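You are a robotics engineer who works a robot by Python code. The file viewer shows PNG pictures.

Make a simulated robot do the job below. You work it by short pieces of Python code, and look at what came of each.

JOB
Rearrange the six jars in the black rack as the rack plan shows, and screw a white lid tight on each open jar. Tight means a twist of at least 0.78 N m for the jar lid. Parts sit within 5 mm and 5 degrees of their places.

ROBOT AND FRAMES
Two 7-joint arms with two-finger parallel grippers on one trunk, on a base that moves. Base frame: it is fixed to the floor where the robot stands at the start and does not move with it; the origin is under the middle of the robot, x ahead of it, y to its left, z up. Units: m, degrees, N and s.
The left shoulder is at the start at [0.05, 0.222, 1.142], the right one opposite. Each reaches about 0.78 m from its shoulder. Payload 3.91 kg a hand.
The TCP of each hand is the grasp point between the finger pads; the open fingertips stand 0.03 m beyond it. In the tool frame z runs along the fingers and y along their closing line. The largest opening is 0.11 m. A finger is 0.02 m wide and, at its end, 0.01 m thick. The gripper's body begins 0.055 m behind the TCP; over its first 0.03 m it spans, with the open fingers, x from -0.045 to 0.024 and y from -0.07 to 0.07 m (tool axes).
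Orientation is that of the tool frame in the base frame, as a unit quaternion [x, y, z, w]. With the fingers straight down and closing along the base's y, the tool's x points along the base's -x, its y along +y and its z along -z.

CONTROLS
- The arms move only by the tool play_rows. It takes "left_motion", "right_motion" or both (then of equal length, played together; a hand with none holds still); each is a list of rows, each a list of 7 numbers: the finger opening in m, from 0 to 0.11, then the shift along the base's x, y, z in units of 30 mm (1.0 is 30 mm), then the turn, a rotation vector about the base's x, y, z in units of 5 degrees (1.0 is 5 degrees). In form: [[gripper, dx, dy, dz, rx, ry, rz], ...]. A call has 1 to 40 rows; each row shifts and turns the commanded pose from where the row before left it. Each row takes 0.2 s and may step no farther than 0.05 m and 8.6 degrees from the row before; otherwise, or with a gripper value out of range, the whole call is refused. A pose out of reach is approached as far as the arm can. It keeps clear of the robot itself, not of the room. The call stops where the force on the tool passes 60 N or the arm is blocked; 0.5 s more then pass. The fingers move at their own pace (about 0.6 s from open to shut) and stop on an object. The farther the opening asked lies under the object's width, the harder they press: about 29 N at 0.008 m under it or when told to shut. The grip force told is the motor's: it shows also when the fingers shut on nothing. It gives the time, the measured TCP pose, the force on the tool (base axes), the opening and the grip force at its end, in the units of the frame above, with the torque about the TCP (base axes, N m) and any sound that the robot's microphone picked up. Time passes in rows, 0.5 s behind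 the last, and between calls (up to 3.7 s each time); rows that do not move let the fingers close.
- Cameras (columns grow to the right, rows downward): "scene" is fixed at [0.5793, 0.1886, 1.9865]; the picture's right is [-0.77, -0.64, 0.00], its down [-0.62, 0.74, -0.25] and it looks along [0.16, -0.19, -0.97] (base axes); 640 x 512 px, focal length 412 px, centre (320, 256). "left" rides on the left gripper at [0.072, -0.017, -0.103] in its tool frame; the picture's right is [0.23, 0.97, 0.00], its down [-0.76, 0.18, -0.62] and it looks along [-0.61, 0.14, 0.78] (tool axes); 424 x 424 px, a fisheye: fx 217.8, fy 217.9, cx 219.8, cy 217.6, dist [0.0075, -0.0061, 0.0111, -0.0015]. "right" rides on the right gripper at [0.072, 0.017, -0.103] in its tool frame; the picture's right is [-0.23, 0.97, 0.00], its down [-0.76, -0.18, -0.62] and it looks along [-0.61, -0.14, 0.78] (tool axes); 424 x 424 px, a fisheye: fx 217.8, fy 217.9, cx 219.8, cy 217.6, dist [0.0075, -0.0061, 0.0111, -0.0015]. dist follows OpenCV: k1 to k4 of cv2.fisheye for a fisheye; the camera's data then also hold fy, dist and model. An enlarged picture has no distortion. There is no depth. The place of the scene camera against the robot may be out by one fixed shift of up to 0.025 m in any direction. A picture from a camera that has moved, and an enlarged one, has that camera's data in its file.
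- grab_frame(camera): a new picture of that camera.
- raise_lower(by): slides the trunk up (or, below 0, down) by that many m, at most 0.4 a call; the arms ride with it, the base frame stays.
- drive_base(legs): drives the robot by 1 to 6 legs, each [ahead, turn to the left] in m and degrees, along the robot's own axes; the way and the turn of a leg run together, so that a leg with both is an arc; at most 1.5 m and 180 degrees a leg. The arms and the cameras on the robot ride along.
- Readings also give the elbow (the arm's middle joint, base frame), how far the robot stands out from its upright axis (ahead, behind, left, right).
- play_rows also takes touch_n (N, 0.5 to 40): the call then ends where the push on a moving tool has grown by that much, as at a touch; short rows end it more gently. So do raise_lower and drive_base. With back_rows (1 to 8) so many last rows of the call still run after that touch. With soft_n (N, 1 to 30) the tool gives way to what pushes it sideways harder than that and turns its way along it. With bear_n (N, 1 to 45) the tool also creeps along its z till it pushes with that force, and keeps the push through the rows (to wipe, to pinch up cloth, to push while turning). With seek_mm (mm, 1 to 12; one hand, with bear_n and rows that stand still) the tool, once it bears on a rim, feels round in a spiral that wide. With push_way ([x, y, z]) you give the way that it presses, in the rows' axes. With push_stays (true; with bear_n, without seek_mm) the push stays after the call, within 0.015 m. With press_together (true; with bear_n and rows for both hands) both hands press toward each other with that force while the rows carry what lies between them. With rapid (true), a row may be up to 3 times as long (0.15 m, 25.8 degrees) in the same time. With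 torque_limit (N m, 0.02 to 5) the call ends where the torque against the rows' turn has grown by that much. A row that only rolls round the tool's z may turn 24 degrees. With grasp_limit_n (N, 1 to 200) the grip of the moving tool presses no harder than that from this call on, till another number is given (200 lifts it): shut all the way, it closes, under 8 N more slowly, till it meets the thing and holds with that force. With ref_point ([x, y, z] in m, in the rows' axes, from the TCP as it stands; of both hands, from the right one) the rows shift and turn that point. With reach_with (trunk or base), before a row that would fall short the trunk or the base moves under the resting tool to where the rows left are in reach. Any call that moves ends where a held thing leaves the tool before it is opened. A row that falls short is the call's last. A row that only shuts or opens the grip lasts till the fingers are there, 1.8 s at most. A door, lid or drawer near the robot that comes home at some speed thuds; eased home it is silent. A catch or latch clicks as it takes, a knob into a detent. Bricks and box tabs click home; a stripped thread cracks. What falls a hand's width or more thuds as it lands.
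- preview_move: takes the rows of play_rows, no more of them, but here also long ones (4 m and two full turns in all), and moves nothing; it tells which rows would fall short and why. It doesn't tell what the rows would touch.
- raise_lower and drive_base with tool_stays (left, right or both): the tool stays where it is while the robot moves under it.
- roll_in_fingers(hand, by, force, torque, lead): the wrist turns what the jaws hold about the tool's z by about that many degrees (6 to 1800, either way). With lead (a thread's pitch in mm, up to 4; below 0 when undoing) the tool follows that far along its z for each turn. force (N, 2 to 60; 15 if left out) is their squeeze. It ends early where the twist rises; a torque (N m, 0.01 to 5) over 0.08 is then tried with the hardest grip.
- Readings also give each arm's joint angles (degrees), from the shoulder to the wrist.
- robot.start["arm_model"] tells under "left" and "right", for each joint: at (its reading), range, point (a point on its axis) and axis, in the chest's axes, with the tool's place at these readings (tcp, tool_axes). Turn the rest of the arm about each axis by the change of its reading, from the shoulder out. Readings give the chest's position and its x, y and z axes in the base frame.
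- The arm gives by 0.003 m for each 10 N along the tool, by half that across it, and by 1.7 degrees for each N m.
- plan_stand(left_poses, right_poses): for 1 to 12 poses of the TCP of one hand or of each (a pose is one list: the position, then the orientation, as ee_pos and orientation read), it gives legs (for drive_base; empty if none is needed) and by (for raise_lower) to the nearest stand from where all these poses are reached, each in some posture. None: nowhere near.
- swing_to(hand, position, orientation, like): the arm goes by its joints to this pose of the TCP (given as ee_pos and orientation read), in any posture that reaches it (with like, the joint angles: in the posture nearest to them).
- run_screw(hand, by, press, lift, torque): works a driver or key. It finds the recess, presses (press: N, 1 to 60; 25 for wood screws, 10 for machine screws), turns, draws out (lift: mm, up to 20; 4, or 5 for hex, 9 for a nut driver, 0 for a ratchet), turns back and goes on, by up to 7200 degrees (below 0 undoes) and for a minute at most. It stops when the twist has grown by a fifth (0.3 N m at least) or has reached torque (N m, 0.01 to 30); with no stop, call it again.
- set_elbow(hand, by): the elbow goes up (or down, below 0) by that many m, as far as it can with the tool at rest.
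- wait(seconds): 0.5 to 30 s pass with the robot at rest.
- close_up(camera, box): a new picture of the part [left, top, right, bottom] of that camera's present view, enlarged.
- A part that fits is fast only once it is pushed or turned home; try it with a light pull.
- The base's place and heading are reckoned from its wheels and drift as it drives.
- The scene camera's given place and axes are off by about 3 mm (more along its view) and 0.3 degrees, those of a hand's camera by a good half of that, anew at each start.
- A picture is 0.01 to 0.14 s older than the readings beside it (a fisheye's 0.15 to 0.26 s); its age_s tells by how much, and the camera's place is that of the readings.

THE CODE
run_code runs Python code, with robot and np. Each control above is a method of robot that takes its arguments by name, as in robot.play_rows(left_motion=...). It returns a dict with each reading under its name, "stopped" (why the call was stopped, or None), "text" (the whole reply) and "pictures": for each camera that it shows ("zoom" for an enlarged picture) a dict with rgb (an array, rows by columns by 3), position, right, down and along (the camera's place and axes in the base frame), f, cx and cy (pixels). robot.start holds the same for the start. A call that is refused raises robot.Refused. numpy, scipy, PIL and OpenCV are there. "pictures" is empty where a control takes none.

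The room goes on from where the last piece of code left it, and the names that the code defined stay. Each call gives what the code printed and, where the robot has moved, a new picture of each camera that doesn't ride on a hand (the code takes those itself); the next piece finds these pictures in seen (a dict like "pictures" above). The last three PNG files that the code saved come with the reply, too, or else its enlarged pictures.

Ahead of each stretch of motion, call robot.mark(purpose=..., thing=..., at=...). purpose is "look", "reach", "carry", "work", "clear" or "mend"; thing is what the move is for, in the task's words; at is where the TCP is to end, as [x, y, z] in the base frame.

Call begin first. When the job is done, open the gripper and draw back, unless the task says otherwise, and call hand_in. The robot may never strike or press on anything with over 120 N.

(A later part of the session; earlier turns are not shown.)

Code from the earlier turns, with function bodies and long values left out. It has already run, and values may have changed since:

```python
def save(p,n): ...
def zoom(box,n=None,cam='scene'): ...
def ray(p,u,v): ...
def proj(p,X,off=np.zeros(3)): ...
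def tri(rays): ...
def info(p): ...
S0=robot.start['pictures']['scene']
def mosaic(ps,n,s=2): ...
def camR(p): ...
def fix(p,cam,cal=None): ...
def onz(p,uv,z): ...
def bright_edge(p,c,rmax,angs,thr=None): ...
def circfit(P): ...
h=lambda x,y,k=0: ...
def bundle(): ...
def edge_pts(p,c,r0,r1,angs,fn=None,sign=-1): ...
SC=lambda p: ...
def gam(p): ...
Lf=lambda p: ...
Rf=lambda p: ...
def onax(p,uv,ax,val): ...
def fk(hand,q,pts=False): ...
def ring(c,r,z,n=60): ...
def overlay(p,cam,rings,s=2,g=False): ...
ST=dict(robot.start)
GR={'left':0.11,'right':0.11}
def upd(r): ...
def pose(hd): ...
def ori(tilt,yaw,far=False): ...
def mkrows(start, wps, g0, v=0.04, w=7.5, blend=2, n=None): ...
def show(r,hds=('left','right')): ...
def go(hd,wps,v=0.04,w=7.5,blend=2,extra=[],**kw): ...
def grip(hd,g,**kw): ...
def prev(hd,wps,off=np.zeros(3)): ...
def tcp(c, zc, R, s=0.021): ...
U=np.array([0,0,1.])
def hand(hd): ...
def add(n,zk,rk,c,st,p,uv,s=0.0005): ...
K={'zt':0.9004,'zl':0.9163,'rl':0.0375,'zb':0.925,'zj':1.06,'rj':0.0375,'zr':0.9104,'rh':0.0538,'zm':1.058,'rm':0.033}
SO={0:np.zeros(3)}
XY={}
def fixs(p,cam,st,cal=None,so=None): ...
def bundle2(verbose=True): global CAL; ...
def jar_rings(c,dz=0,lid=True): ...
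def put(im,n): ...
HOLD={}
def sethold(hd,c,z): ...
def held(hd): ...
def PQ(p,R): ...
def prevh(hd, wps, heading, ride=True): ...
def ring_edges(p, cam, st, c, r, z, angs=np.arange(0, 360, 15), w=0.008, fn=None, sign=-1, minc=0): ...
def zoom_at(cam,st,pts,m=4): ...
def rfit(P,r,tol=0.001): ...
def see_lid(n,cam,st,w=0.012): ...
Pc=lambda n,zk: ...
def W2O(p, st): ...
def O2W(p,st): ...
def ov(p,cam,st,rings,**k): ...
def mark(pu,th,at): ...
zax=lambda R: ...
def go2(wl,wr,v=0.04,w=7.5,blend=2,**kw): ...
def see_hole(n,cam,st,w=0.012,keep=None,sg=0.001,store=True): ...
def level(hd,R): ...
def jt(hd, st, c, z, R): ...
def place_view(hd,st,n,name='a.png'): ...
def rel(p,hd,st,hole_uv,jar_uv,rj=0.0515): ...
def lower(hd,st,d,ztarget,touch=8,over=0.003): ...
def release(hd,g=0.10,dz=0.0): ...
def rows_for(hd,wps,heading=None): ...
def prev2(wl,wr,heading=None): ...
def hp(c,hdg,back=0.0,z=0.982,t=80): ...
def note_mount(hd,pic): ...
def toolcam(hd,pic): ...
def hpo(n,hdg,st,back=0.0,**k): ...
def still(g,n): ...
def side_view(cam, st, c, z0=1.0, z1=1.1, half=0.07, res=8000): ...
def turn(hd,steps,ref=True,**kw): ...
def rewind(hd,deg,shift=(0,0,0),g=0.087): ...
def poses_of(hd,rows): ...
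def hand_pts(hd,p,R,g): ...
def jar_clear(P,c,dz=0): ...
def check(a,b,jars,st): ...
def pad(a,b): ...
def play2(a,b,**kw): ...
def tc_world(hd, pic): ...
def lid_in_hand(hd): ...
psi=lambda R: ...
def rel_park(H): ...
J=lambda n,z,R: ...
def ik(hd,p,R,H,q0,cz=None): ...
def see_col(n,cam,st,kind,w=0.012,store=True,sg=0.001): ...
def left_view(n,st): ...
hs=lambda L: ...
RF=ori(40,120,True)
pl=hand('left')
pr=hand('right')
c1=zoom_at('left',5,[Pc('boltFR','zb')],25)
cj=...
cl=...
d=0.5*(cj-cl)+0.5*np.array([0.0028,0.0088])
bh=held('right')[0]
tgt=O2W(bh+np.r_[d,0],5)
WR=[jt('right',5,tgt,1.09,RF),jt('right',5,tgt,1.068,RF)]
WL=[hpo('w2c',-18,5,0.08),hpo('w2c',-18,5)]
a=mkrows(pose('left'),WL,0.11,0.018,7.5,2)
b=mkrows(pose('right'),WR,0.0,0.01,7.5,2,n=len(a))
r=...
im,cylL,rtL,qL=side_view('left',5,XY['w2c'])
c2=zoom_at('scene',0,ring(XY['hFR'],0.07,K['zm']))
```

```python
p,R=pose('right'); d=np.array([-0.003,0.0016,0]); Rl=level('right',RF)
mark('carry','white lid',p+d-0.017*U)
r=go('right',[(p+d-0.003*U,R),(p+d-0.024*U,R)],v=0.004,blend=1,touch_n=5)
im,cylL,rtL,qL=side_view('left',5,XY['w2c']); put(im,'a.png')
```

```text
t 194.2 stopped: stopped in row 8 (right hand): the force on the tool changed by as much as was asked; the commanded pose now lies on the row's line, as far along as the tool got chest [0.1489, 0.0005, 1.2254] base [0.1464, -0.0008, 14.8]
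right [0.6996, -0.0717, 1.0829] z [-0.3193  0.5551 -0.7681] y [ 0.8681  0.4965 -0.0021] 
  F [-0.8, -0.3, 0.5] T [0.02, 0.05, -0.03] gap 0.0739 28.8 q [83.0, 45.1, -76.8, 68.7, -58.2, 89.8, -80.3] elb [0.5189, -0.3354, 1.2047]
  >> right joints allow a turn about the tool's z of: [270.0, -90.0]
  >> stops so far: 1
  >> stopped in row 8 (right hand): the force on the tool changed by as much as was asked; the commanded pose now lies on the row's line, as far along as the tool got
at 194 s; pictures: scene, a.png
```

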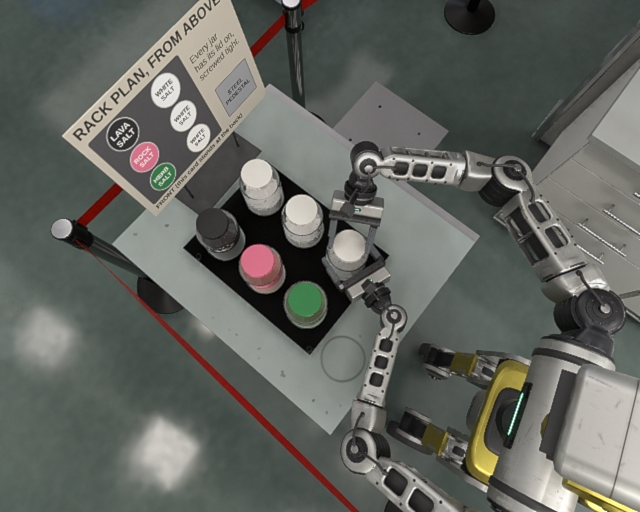

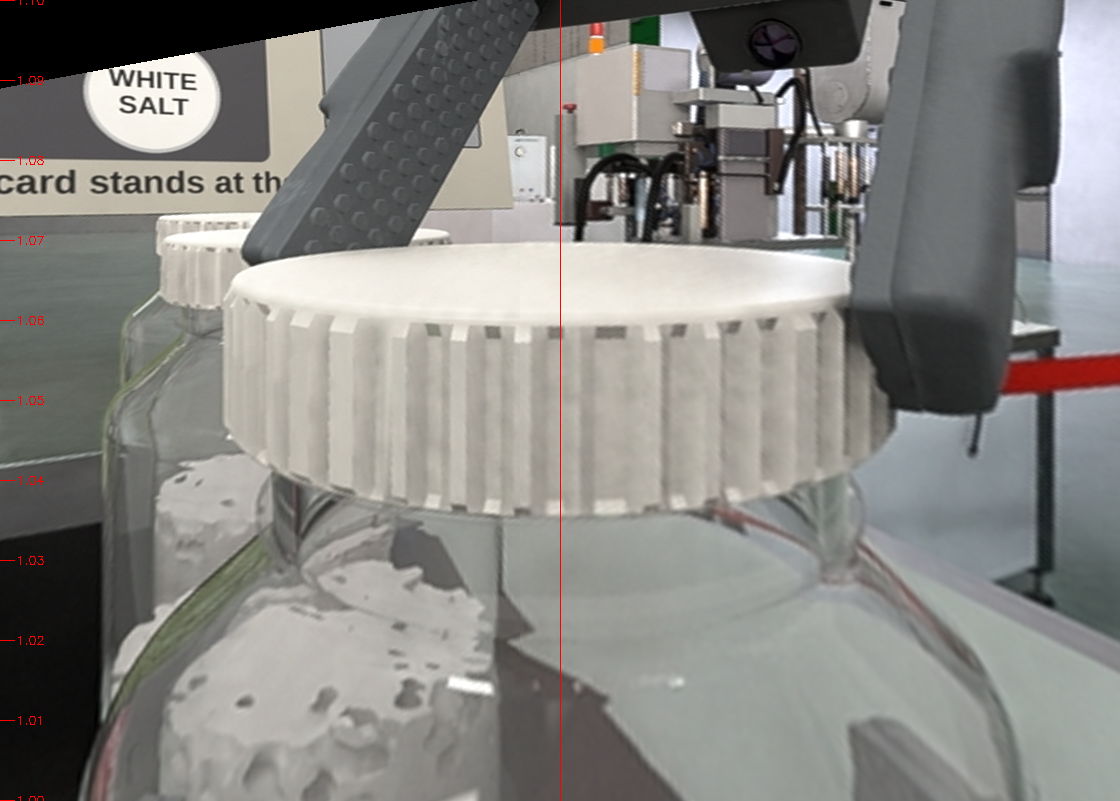

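```python
p,R=pose('right'); rp_=R.apply(HOLD['right'][0]); cen=[p+rp_]
steps=[3,6]+[7.5]*7+[5,2.5]
rows=[[0.0,0,0,(-0.0008 if i==0 else -0.00008)/0.03,0,0,-s_/5] for i,s_ in enumerate(steps)]
mark('work','white lid',p+rp_+0.027*U)
r=upd(robot.play_rows(right_motion=rows,ref_point=[float(a) for a in rp_],torque_limit=0.35)); show(r)
p,R=pose('right'); cen.append(p+R.apply(HOLD['right'][0])); print(cen)
im,cylL,rtL,qL=side_view('left',5,XY['w2c']); put(im,'a.png')
```

```text
t 197.0 stopped: None chest [0.1504, 0.0013, 1.2258] base [0.1465, -0.0008, 14.8]
left [0.6846, -0.0583, 0.9867] z [ 0.9364 -0.3077 -0.1688] y [-0.3126 -0.9499 -0.0029] 
  F [-0.4, 1.0, 0.5] T [-0.04, -0.04, -0.07] gap 0.1026 29.2 q [55.2, -2.2, -90.2, 78.9, -26.1, -49.8, -91.5] elb [0.3866, 0.2582, 1.0588]
right [0.6848, -0.0712, 1.0828] z [ 0.4061  0.4985 -0.7659] y [ 0.7749 -0.6321 -0.0006] 
  F [-0.3, 0.5, 0.6] T [0.02, -0.02, 0.11] gap 0.0739 28.9 q [86.1, 64.1, -84.8, 113.3, -100.9, 53.5, 16.0] elb [0.4627, -0.4172, 1.2177]
  >> right joints allow a turn about the tool's z of: [150.0, -190.0]
  >> stops so far: 1
[array([ 0.6932, -0.0606,  1.0502]), array([ 0.693 , -0.0612,  1.0501])]
at 197 s; pictures: scene, a.png
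```

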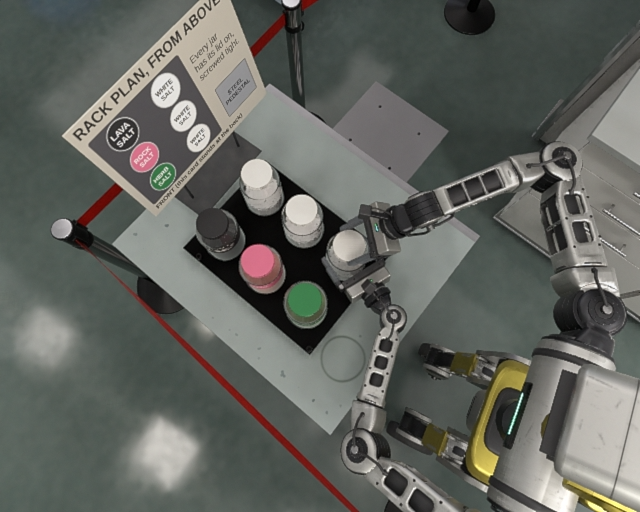

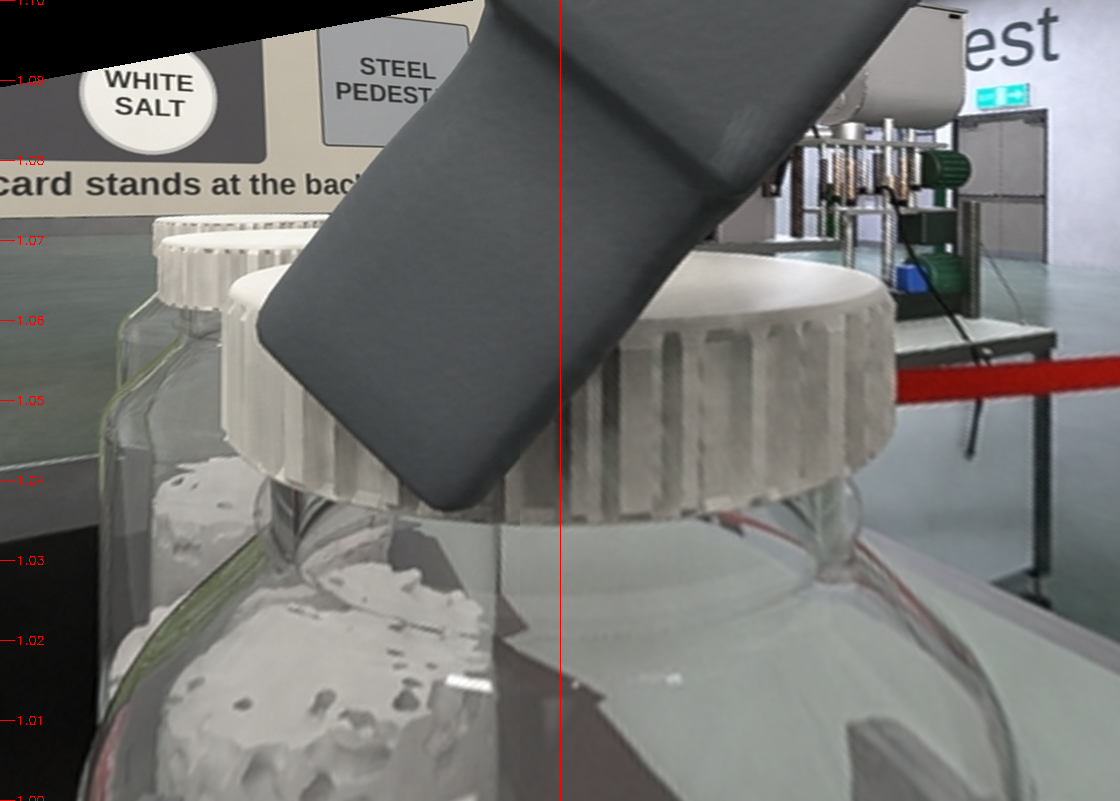

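```python
cc=np.array([0.6931,-0.0609]); p,R=pose('right')
W=[(tcp(cc,1.063,ori(20,75,True),0.022),ori(20,75,True)),(np.r_[cc,1.080],ori(0,100,True))]
b=still(0.092,1)+mkrows(pose('right'),W,0.092,0.03,7.8,1)+[[0.092,0,0,0,0,0,s_/5] for s_ in(14,22,22,22,22,16)]+still(0.092,1)+still(0.0,1)
a=still(0.0,len(b)); check(still(0.103,len(b)),b,['hMR','hFL'],5)
mark('work','white lid',np.r_[cc,1.077])
r=upd(robot.play_rows(right_motion=b)); GR['right']=0.0; show(r)
Rz=zoom([140,140,300,270],None,'right'); q=toolcam('right',Rz); z=ST['right_ee_pos'][2]-1.0655
u=proj(q,[0,0,z])[0]; e=edge_pts(Rz,u,115,175,np.r_[np.arange(35,140,10),np.arange(205,330,10)]); c,ok=rfit(onz(q,e,z),0.0376); print('in hand',c,ok.sum(),circfit(onz(q,e[ok],z)))
im,cylL,rtL,qL=side_view('left',5,XY['w2c']); put(im,'a.png')
```

```text
hand-hand [0.02 0.02 0.02 0.02 0.02 0.02 0.02 0.02 0.03 0.03 0.03 0.03 0.04 0.05
 0.04 0.03 0.03 0.03 0.03]
hMR L 0.062 R 0.045 | hFL L 0.032 R 0.061 | 
min z 0.9511576117592636 1.0492059444328987
every row is in reach
t 201.9 stopped: None chest [0.1505, 0.0012, 1.2255] base [0.1464, -0.0008, 14.8]
left [0.6845, -0.0583, 0.9867] z [ 0.9369 -0.3052 -0.1703] y [-0.3102 -0.9507 -0.0029] 
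  F [-0.8, -0.9, -1.0] T [-0.04, -0.05, 0.02] gap 0.1026 28.7 q [55.2, -2.2, -90.2, 79.0, -26.0, -49.9, -91.6] elb [0.3862, 0.2595, 1.0543]
right [0.6932, -0.0608, 1.0789] z [ 0.0031  0.0032 -1.    ] y [-0.6166  0.7873  0.0006] 
  F [0.6, -0.2, 0.9] T [0.04, -0.02, 0.04] gap 0.0745 28.8 q [94.4, 38.1, -88.5, 84.2, -87.2, 94.3, -157.1] elb [0.5351, -0.3043, 1.2459]
  >> left_mean force: [0.06, -0.38, -0.06]
  >> right_mean force: [0.0, 0.07, 0.04]
  >> right joints allow a turn about the tool's z of: [330.0, -10.0]
  >> stops so far: 1
in hand [-0.0013  0.0004] 11 (array([-0.0015,  0.0002]), np.float64(0.03804192059866214), np.float64(0.0002874218065472994))
at 202 s; pictures: scene, a.png
```

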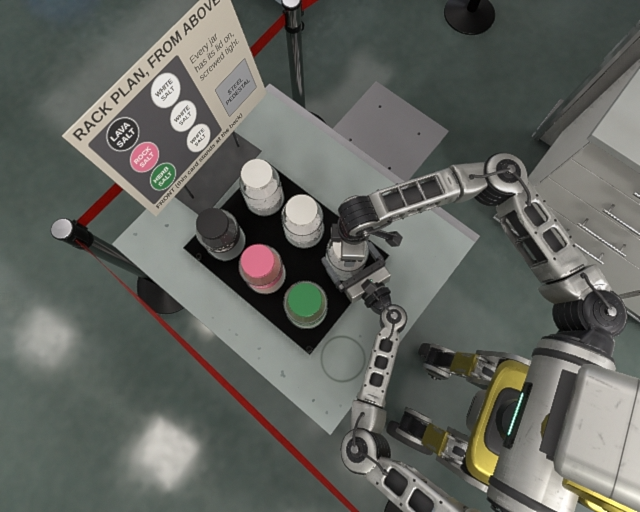

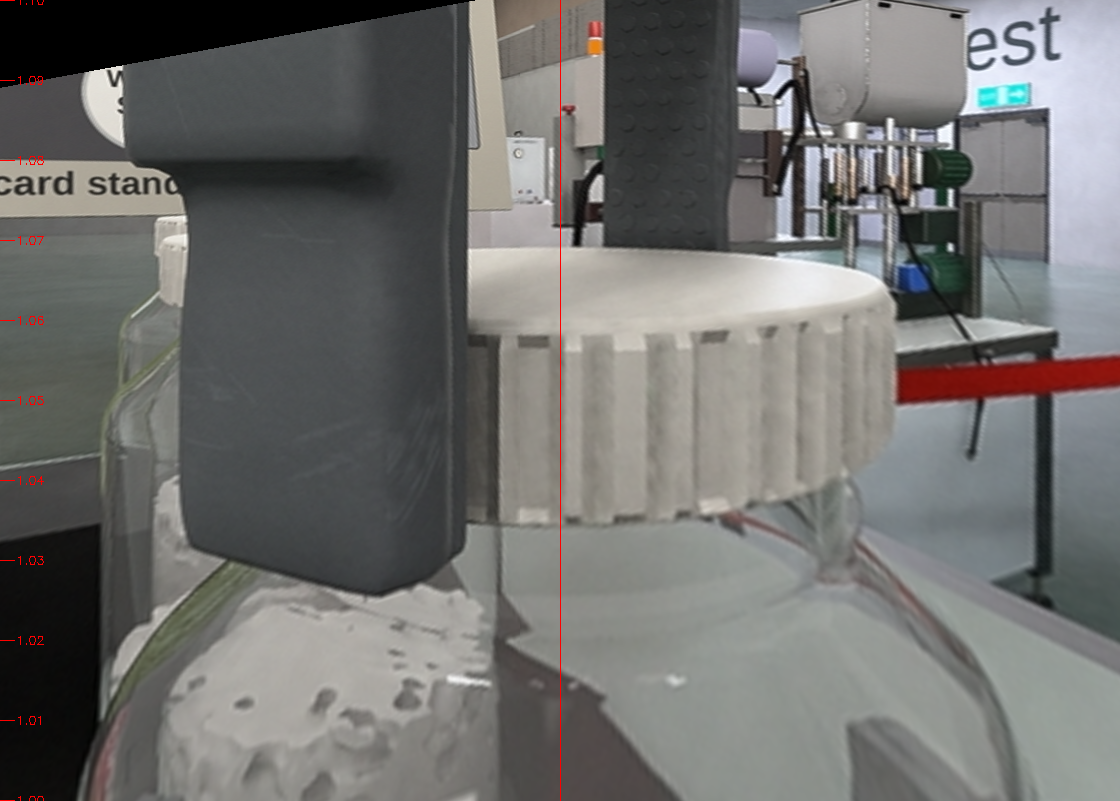

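```python
HOLD['right']=(np.array([-0.0011,0,0.03]),np.array([0,0,-1.]))
r=turn('right',[7]+[14]*16+[9,6]+[3]*8+[2]*4+[0,0],bear_n=3,torque_limit=0.7)
im,cylL,rtL,qL=side_view('left',5,XY['w2c']); put(im,'a.png')
```

```text
t 209.4 stopped: stopped in row 31 (right hand): the torque grew by the amount asked; the commanded pose is now the measured one chest [0.1504, 0.0012, 1.2255] base [0.1465, -0.0008, 14.8]
left [0.6848, -0.0572, 0.987] z [ 0.9318 -0.3213 -0.1688] y [-0.3262 -0.9453 -0.0017] 
  F [-0.5, 0.5, 0.0] T [0.03, 0.06, -0.01] gap 0.1026 28.8 q [55.5, -1.8, -90.3, 79.2, -25.8, -48.8, -91.6] elb [0.3858, 0.2605, 1.0579]
right [0.6929, -0.0615, 1.0742] z [-0.0016  0.0054 -1.    ] y [-0.836  -0.5488 -0.0016] 
  F [-1.2, -1.0, 0.7] T [0.0, -0.01, -0.11] gap 0.0745 28.7 q [93.2, 38.0, -87.3, 83.7, -87.7, 94.7, 117.2] elb [0.5355, -0.3008, 1.2392]
  >> right joints allow a turn about the tool's z of: [50.0, -280.0]
  >> stops so far: 1
  >> stopped in row 31 (right hand): the torque grew by the amount asked; the commanded pose is now the measured one
turned cw 274.7844281525508
at 209 s; pictures: scene, a.png
```

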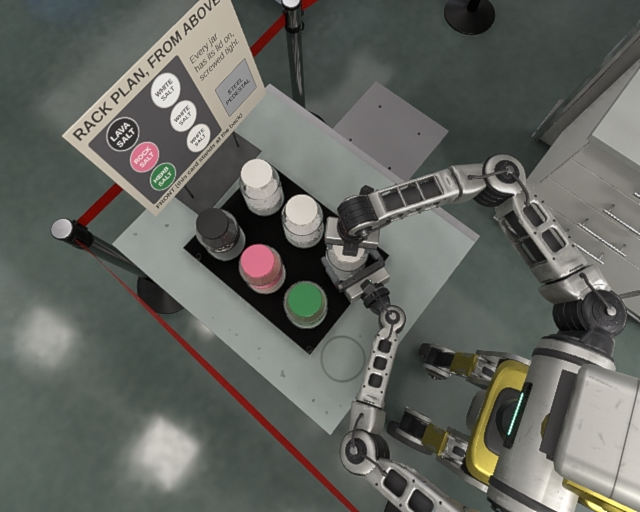

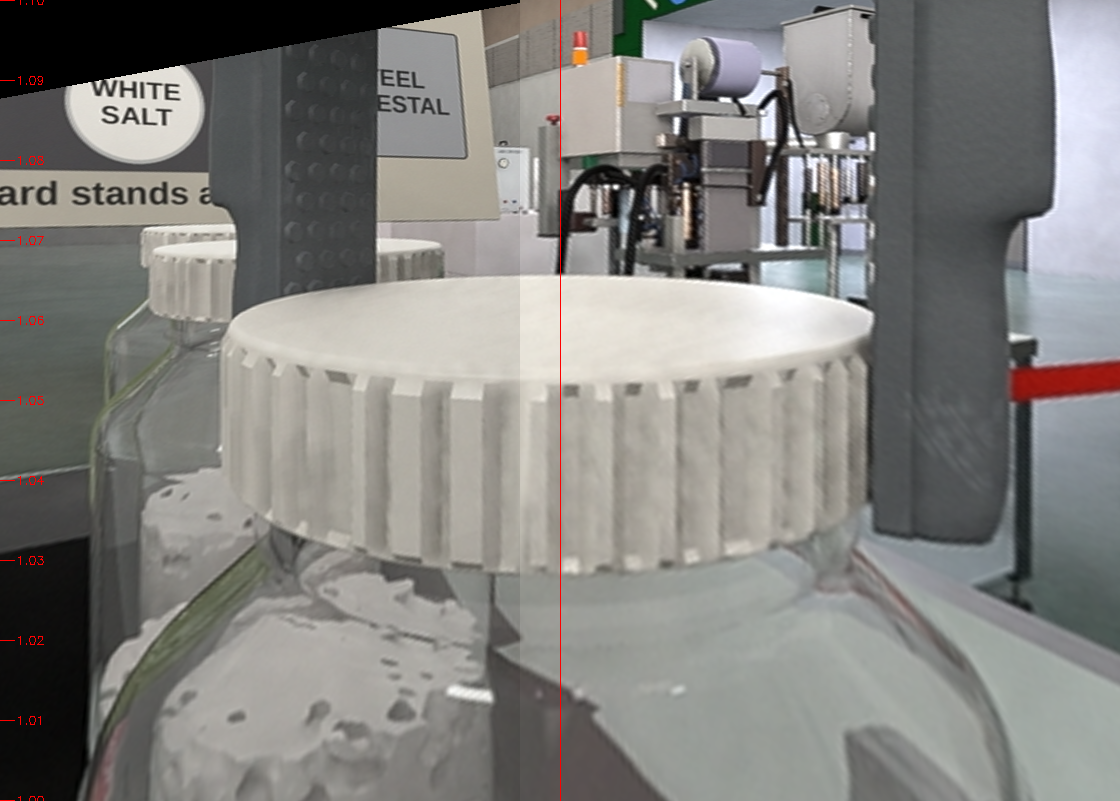

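```python
r=turn('right',[2,2,1.5,1.5,1,0,0],ref=False,torque_limit=1.5)
```

```text
t 212.0 stopped: None chest [0.1505, 0.001, 1.2255] base [0.1464, -0.0008, 14.8]
left [0.6844, -0.0572, 0.9871] z [ 0.9206 -0.3505 -0.1721] y [-0.356  -0.9345 -0.0013] 
  F [0.0, 3.1, 0.0] T [-0.03, 0.07, -0.98] gap 0.1026 29.2 q [56.0, -0.8, -90.5, 79.7, -25.5, -46.7, -91.5] elb [0.3858, 0.2671, 1.0576]
right [0.6924, -0.0616, 1.0742] z [ 0.0004  0.0045 -1.    ] y [-0.8864 -0.463  -0.0024] 
  F [0.6, -3.4, 0.2] T [-0.01, -0.04, 1.0] gap 0.0745 29.1 q [93.2, 38.0, -87.3, 83.9, -87.8, 94.7, 123.2] elb [0.5355, -0.3008, 1.2392]
  >> left_mean force: [0.37, 3.05, 0.03]
  >> right_mean force: [0.24, -3.98, 0.76]
  >> right joints allow a turn about the tool's z of: [40.0, -290.0]
  >> stops so far: 1
turned cw 5.701248150753043
at 212 s; pictures: scene
```

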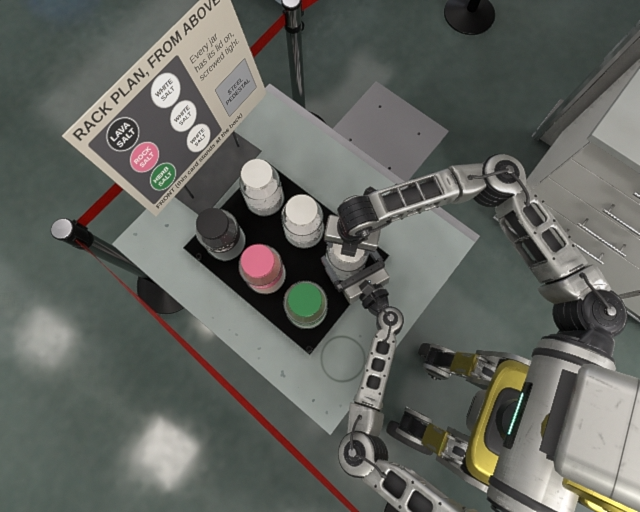

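```python
mark('clear','white salt jar',[0.50,-0.20,1.17])
r=play2([[0.0,0,0,0,0,0,0]]*2+[[0.11,0,0,0,0,0,0]],still(0.10,3))
p,R=pose('right'); pl0,Rl0=pose('left')
WL=[(pl0-0.10*zax(Rl0),Rl0),(np.array([0.50,0.05,1.04]),ori(80,-28,True))]
WR=[(p+0.05*U,R),(p+[-0.04,-0.05,0.09],R),(np.array([0.52,-0.20,1.17]),R,0.11)]
a,b=pad(mkrows(pose('left'),WL,0.11,0.028,7.5,3),mkrows(pose('right'),WR,0.10,0.035,7.5,3))
check(a,b,['hFL','hMR'],5)
if np.linalg.norm(ST['left_wrist_force'])<3 and ST['left_finger_gap']>0.108 and ST['right_finger_gap']>0.09: r=play2(a,b)
zF1=zoom([180,140,400,360],'a.png')
pl=hand('left');mosaic([pl],'b.png')
```

```text
t 213.2 stopped: None chest [0.1504, 0.0012, 1.2255] base [0.1465, -0.0008, 14.8]
left [0.6846, -0.0572, 0.9871] z [ 0.9314 -0.3225 -0.1691] y [-0.3276 -0.9448 -0.003 ] 
  F [-0.3, 0.7, -0.3] T [-0.03, 0.0, -0.02] gap 0.1101 0.0 q [55.5, -1.7, -90.3, 79.2, -25.8, -48.8, -91.6] elb [0.3861, 0.2605, 1.0589]
right [0.6929, -0.0588, 1.0767] z [-0.0013  0.0055 -1.    ] y [-0.902  -0.4317 -0.0013] 
  F [-0.2, 0.1, 0.0] T [0.01, -0.02, 0.0] gap 0.0994 0.1 q [93.2, 37.8, -87.3, 83.8, -87.8, 94.7, 125.1] elb [0.5354, -0.3037, 1.2419]
  >> left_mean force: [-0.17, 0.88, 0.0]
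  >> right_mean force: [0.02, -0.7, 0.14]
  >> left joints allow a turn about the tool's z of: [130.0, -100.0]
  >> right joints allow a turn about the tool's z of: [40.0, -290.0]
  >> stops so far: 1
hand-hand [0.03 0.05 0.08 0.1  0.12 0.13 0.14 0.16 0.17 0.18 0.18 0.19]
hFL L 0.028 R 0.089 | hMR L 0.069 R 0.048 | 
min z 0.9527593338916074 1.0545289582111894
every row is in reach
t 216.0 stopped: None chest [0.1504, 0.0012, 1.2255] base [0.1465, -0.0008, 14.8]
left [0.5006, 0.0487, 1.0391] z [ 0.8704 -0.4598 -0.176 ] y [-0.4673 -0.8841 -0.0014] 
  F [0.2, 0.5, -0.7] T [0.01, -0.01, 0.01] gap 0.1101 0.0 q [53.2, 33.2, -96.0, 134.7, -26.7, -60.9, -99.9] elb [0.3053, 0.4209, 1.07]
right [0.5206, -0.2025, 1.1686] z [ 0.0032  0.0051 -1.    ] y [-0.902  -0.4317 -0.0051] 
  F [0.0, -0.3, 1.2] T [-0.02, 0.0, -0.02] gap 0.1095 0.1 q [103.7, 74.6, -74.9, 127.0, -69.1, 109.6, 135.5] elb [0.4163, -0.4523, 1.2556]
  >> left joints allow a turn about the tool's z of: [130.0, -190.0]
  >> right joints allow a turn about the tool's z of: [30.0, -310.0]
  >> stops so far: 1
at 216 s; pictures: scene, a.png, b.png
```

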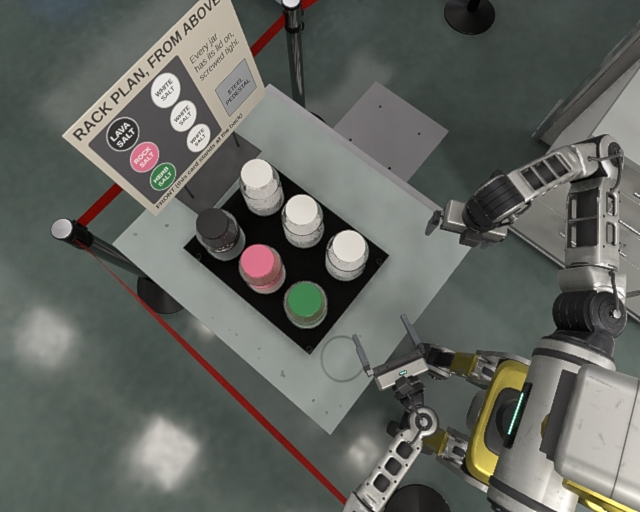

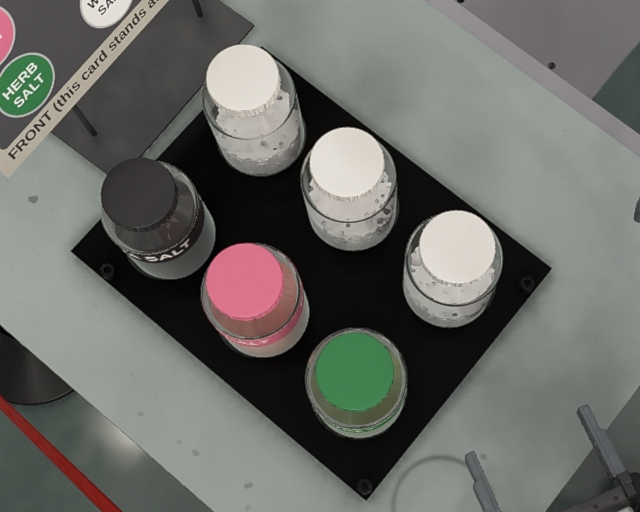

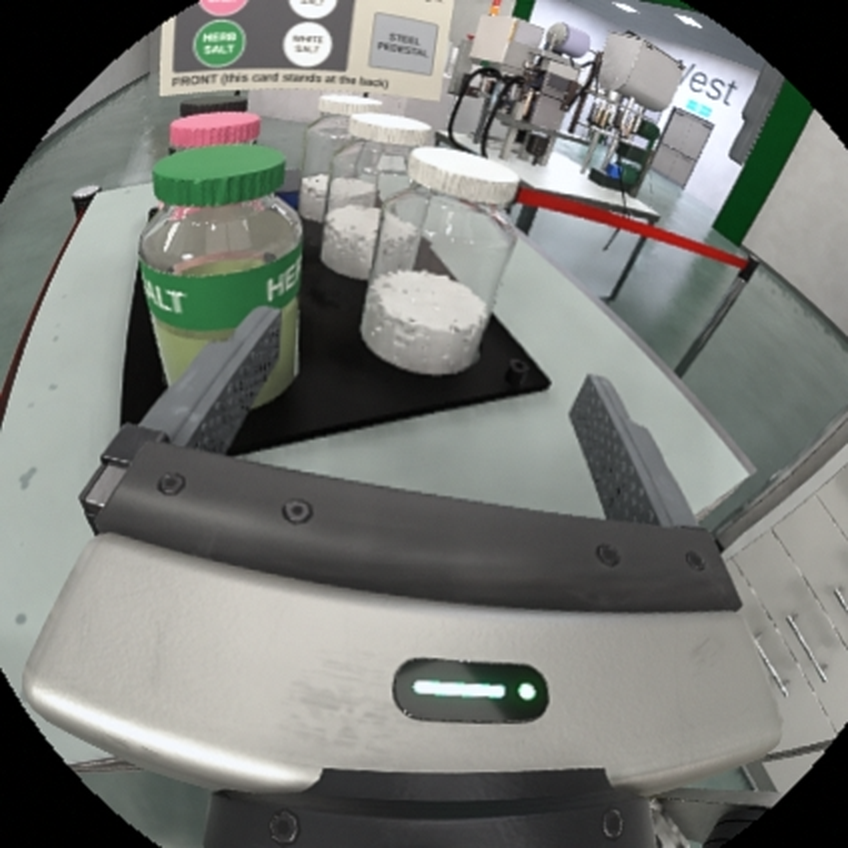

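```python
ims=[]
for n,k in(('hBL',None),('hML','pink'),('hFL','green'),('hBR','white'),('hMR','white'),('hFR','white')):
    if k: see_col(n,'scene',0,k,w=0.006,store=False)
    p=zoom_at('scene',0,np.vstack(jar_rings(XY[n])),3)
    if not k:
        e=ring_edges(p,'scene',0,XY[n],K['rj'],K['zj'],angs=np.arange(-80,81,8),w=0.006,sign=1,minc=3); c,ok=rfit(onz(SC(p),e,K['zj']),K['rj']); print(n,c-XY[n],ok.sum(),len(ok))
    ims.append(ov(p,'scene',0,[ring(XY[n],K['rh'],K['zr']),ring(XY[n],K['rj'],K['zj'])],s=1)[:,64:576])
put(np.vstack([np.hstack(ims[:3]),np.hstack(ims[3:])]),'a.png')
S2=robot.grab_frame(camera='scene')['pictures']['scene']
put((np.abs(S2['rgb'].astype(float)-S0['rgb']).clip(0,80)*3).astype(np.uint8),'b.png')
```

```text
hBL [-0.0012 -0.0013] 21 21
hML scene [-0.0012 -0.0011] 19 19
hFL scene [ 0.0001 -0.0004] 18 19
hBR scene [0.0013 0.0001] 17 19
hMR scene [0.0001 0.003 ] 15 19
hFR scene [0.0003 0.0017] 15 19
at 216 s; pictures: a.png, b.png
```

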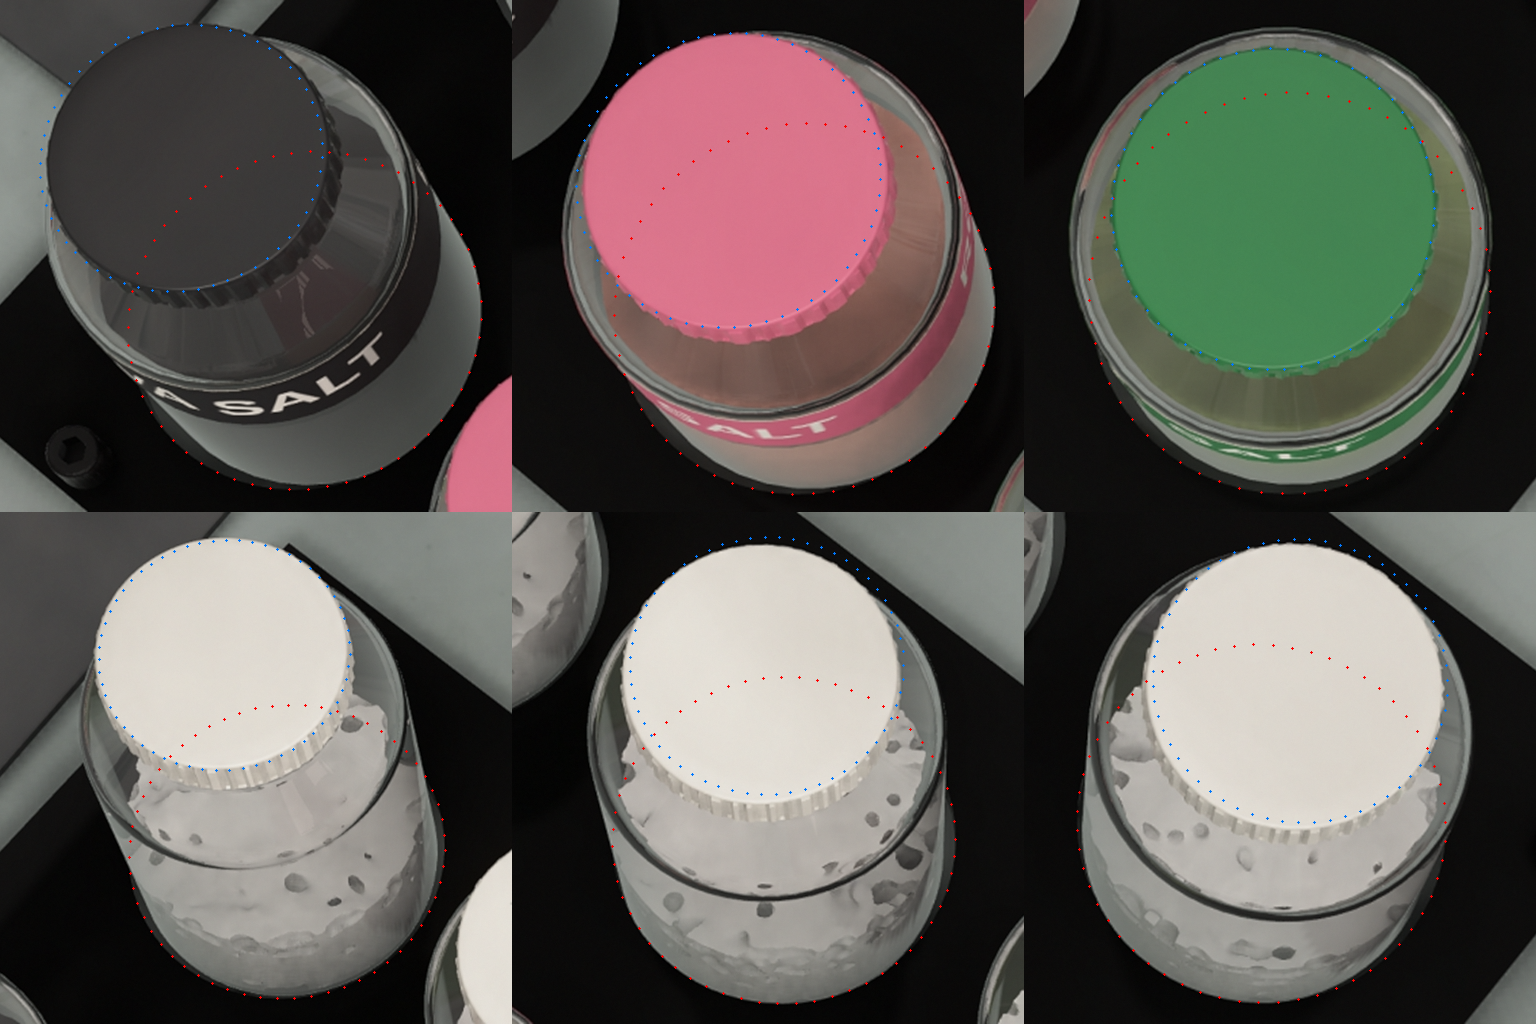

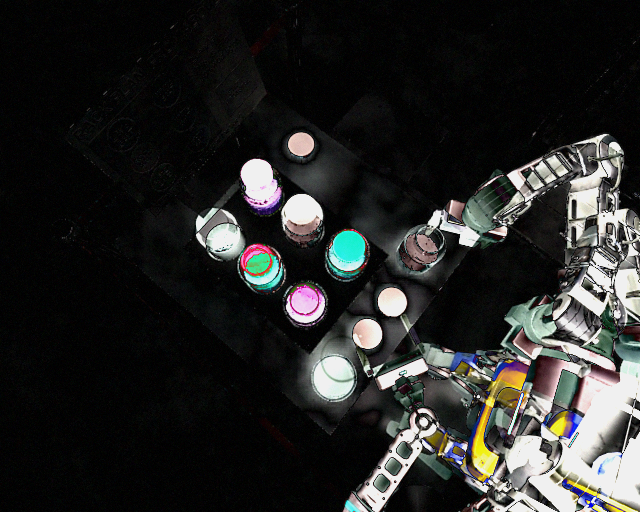

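Request:
hand_in()

```text
Handed in.
```

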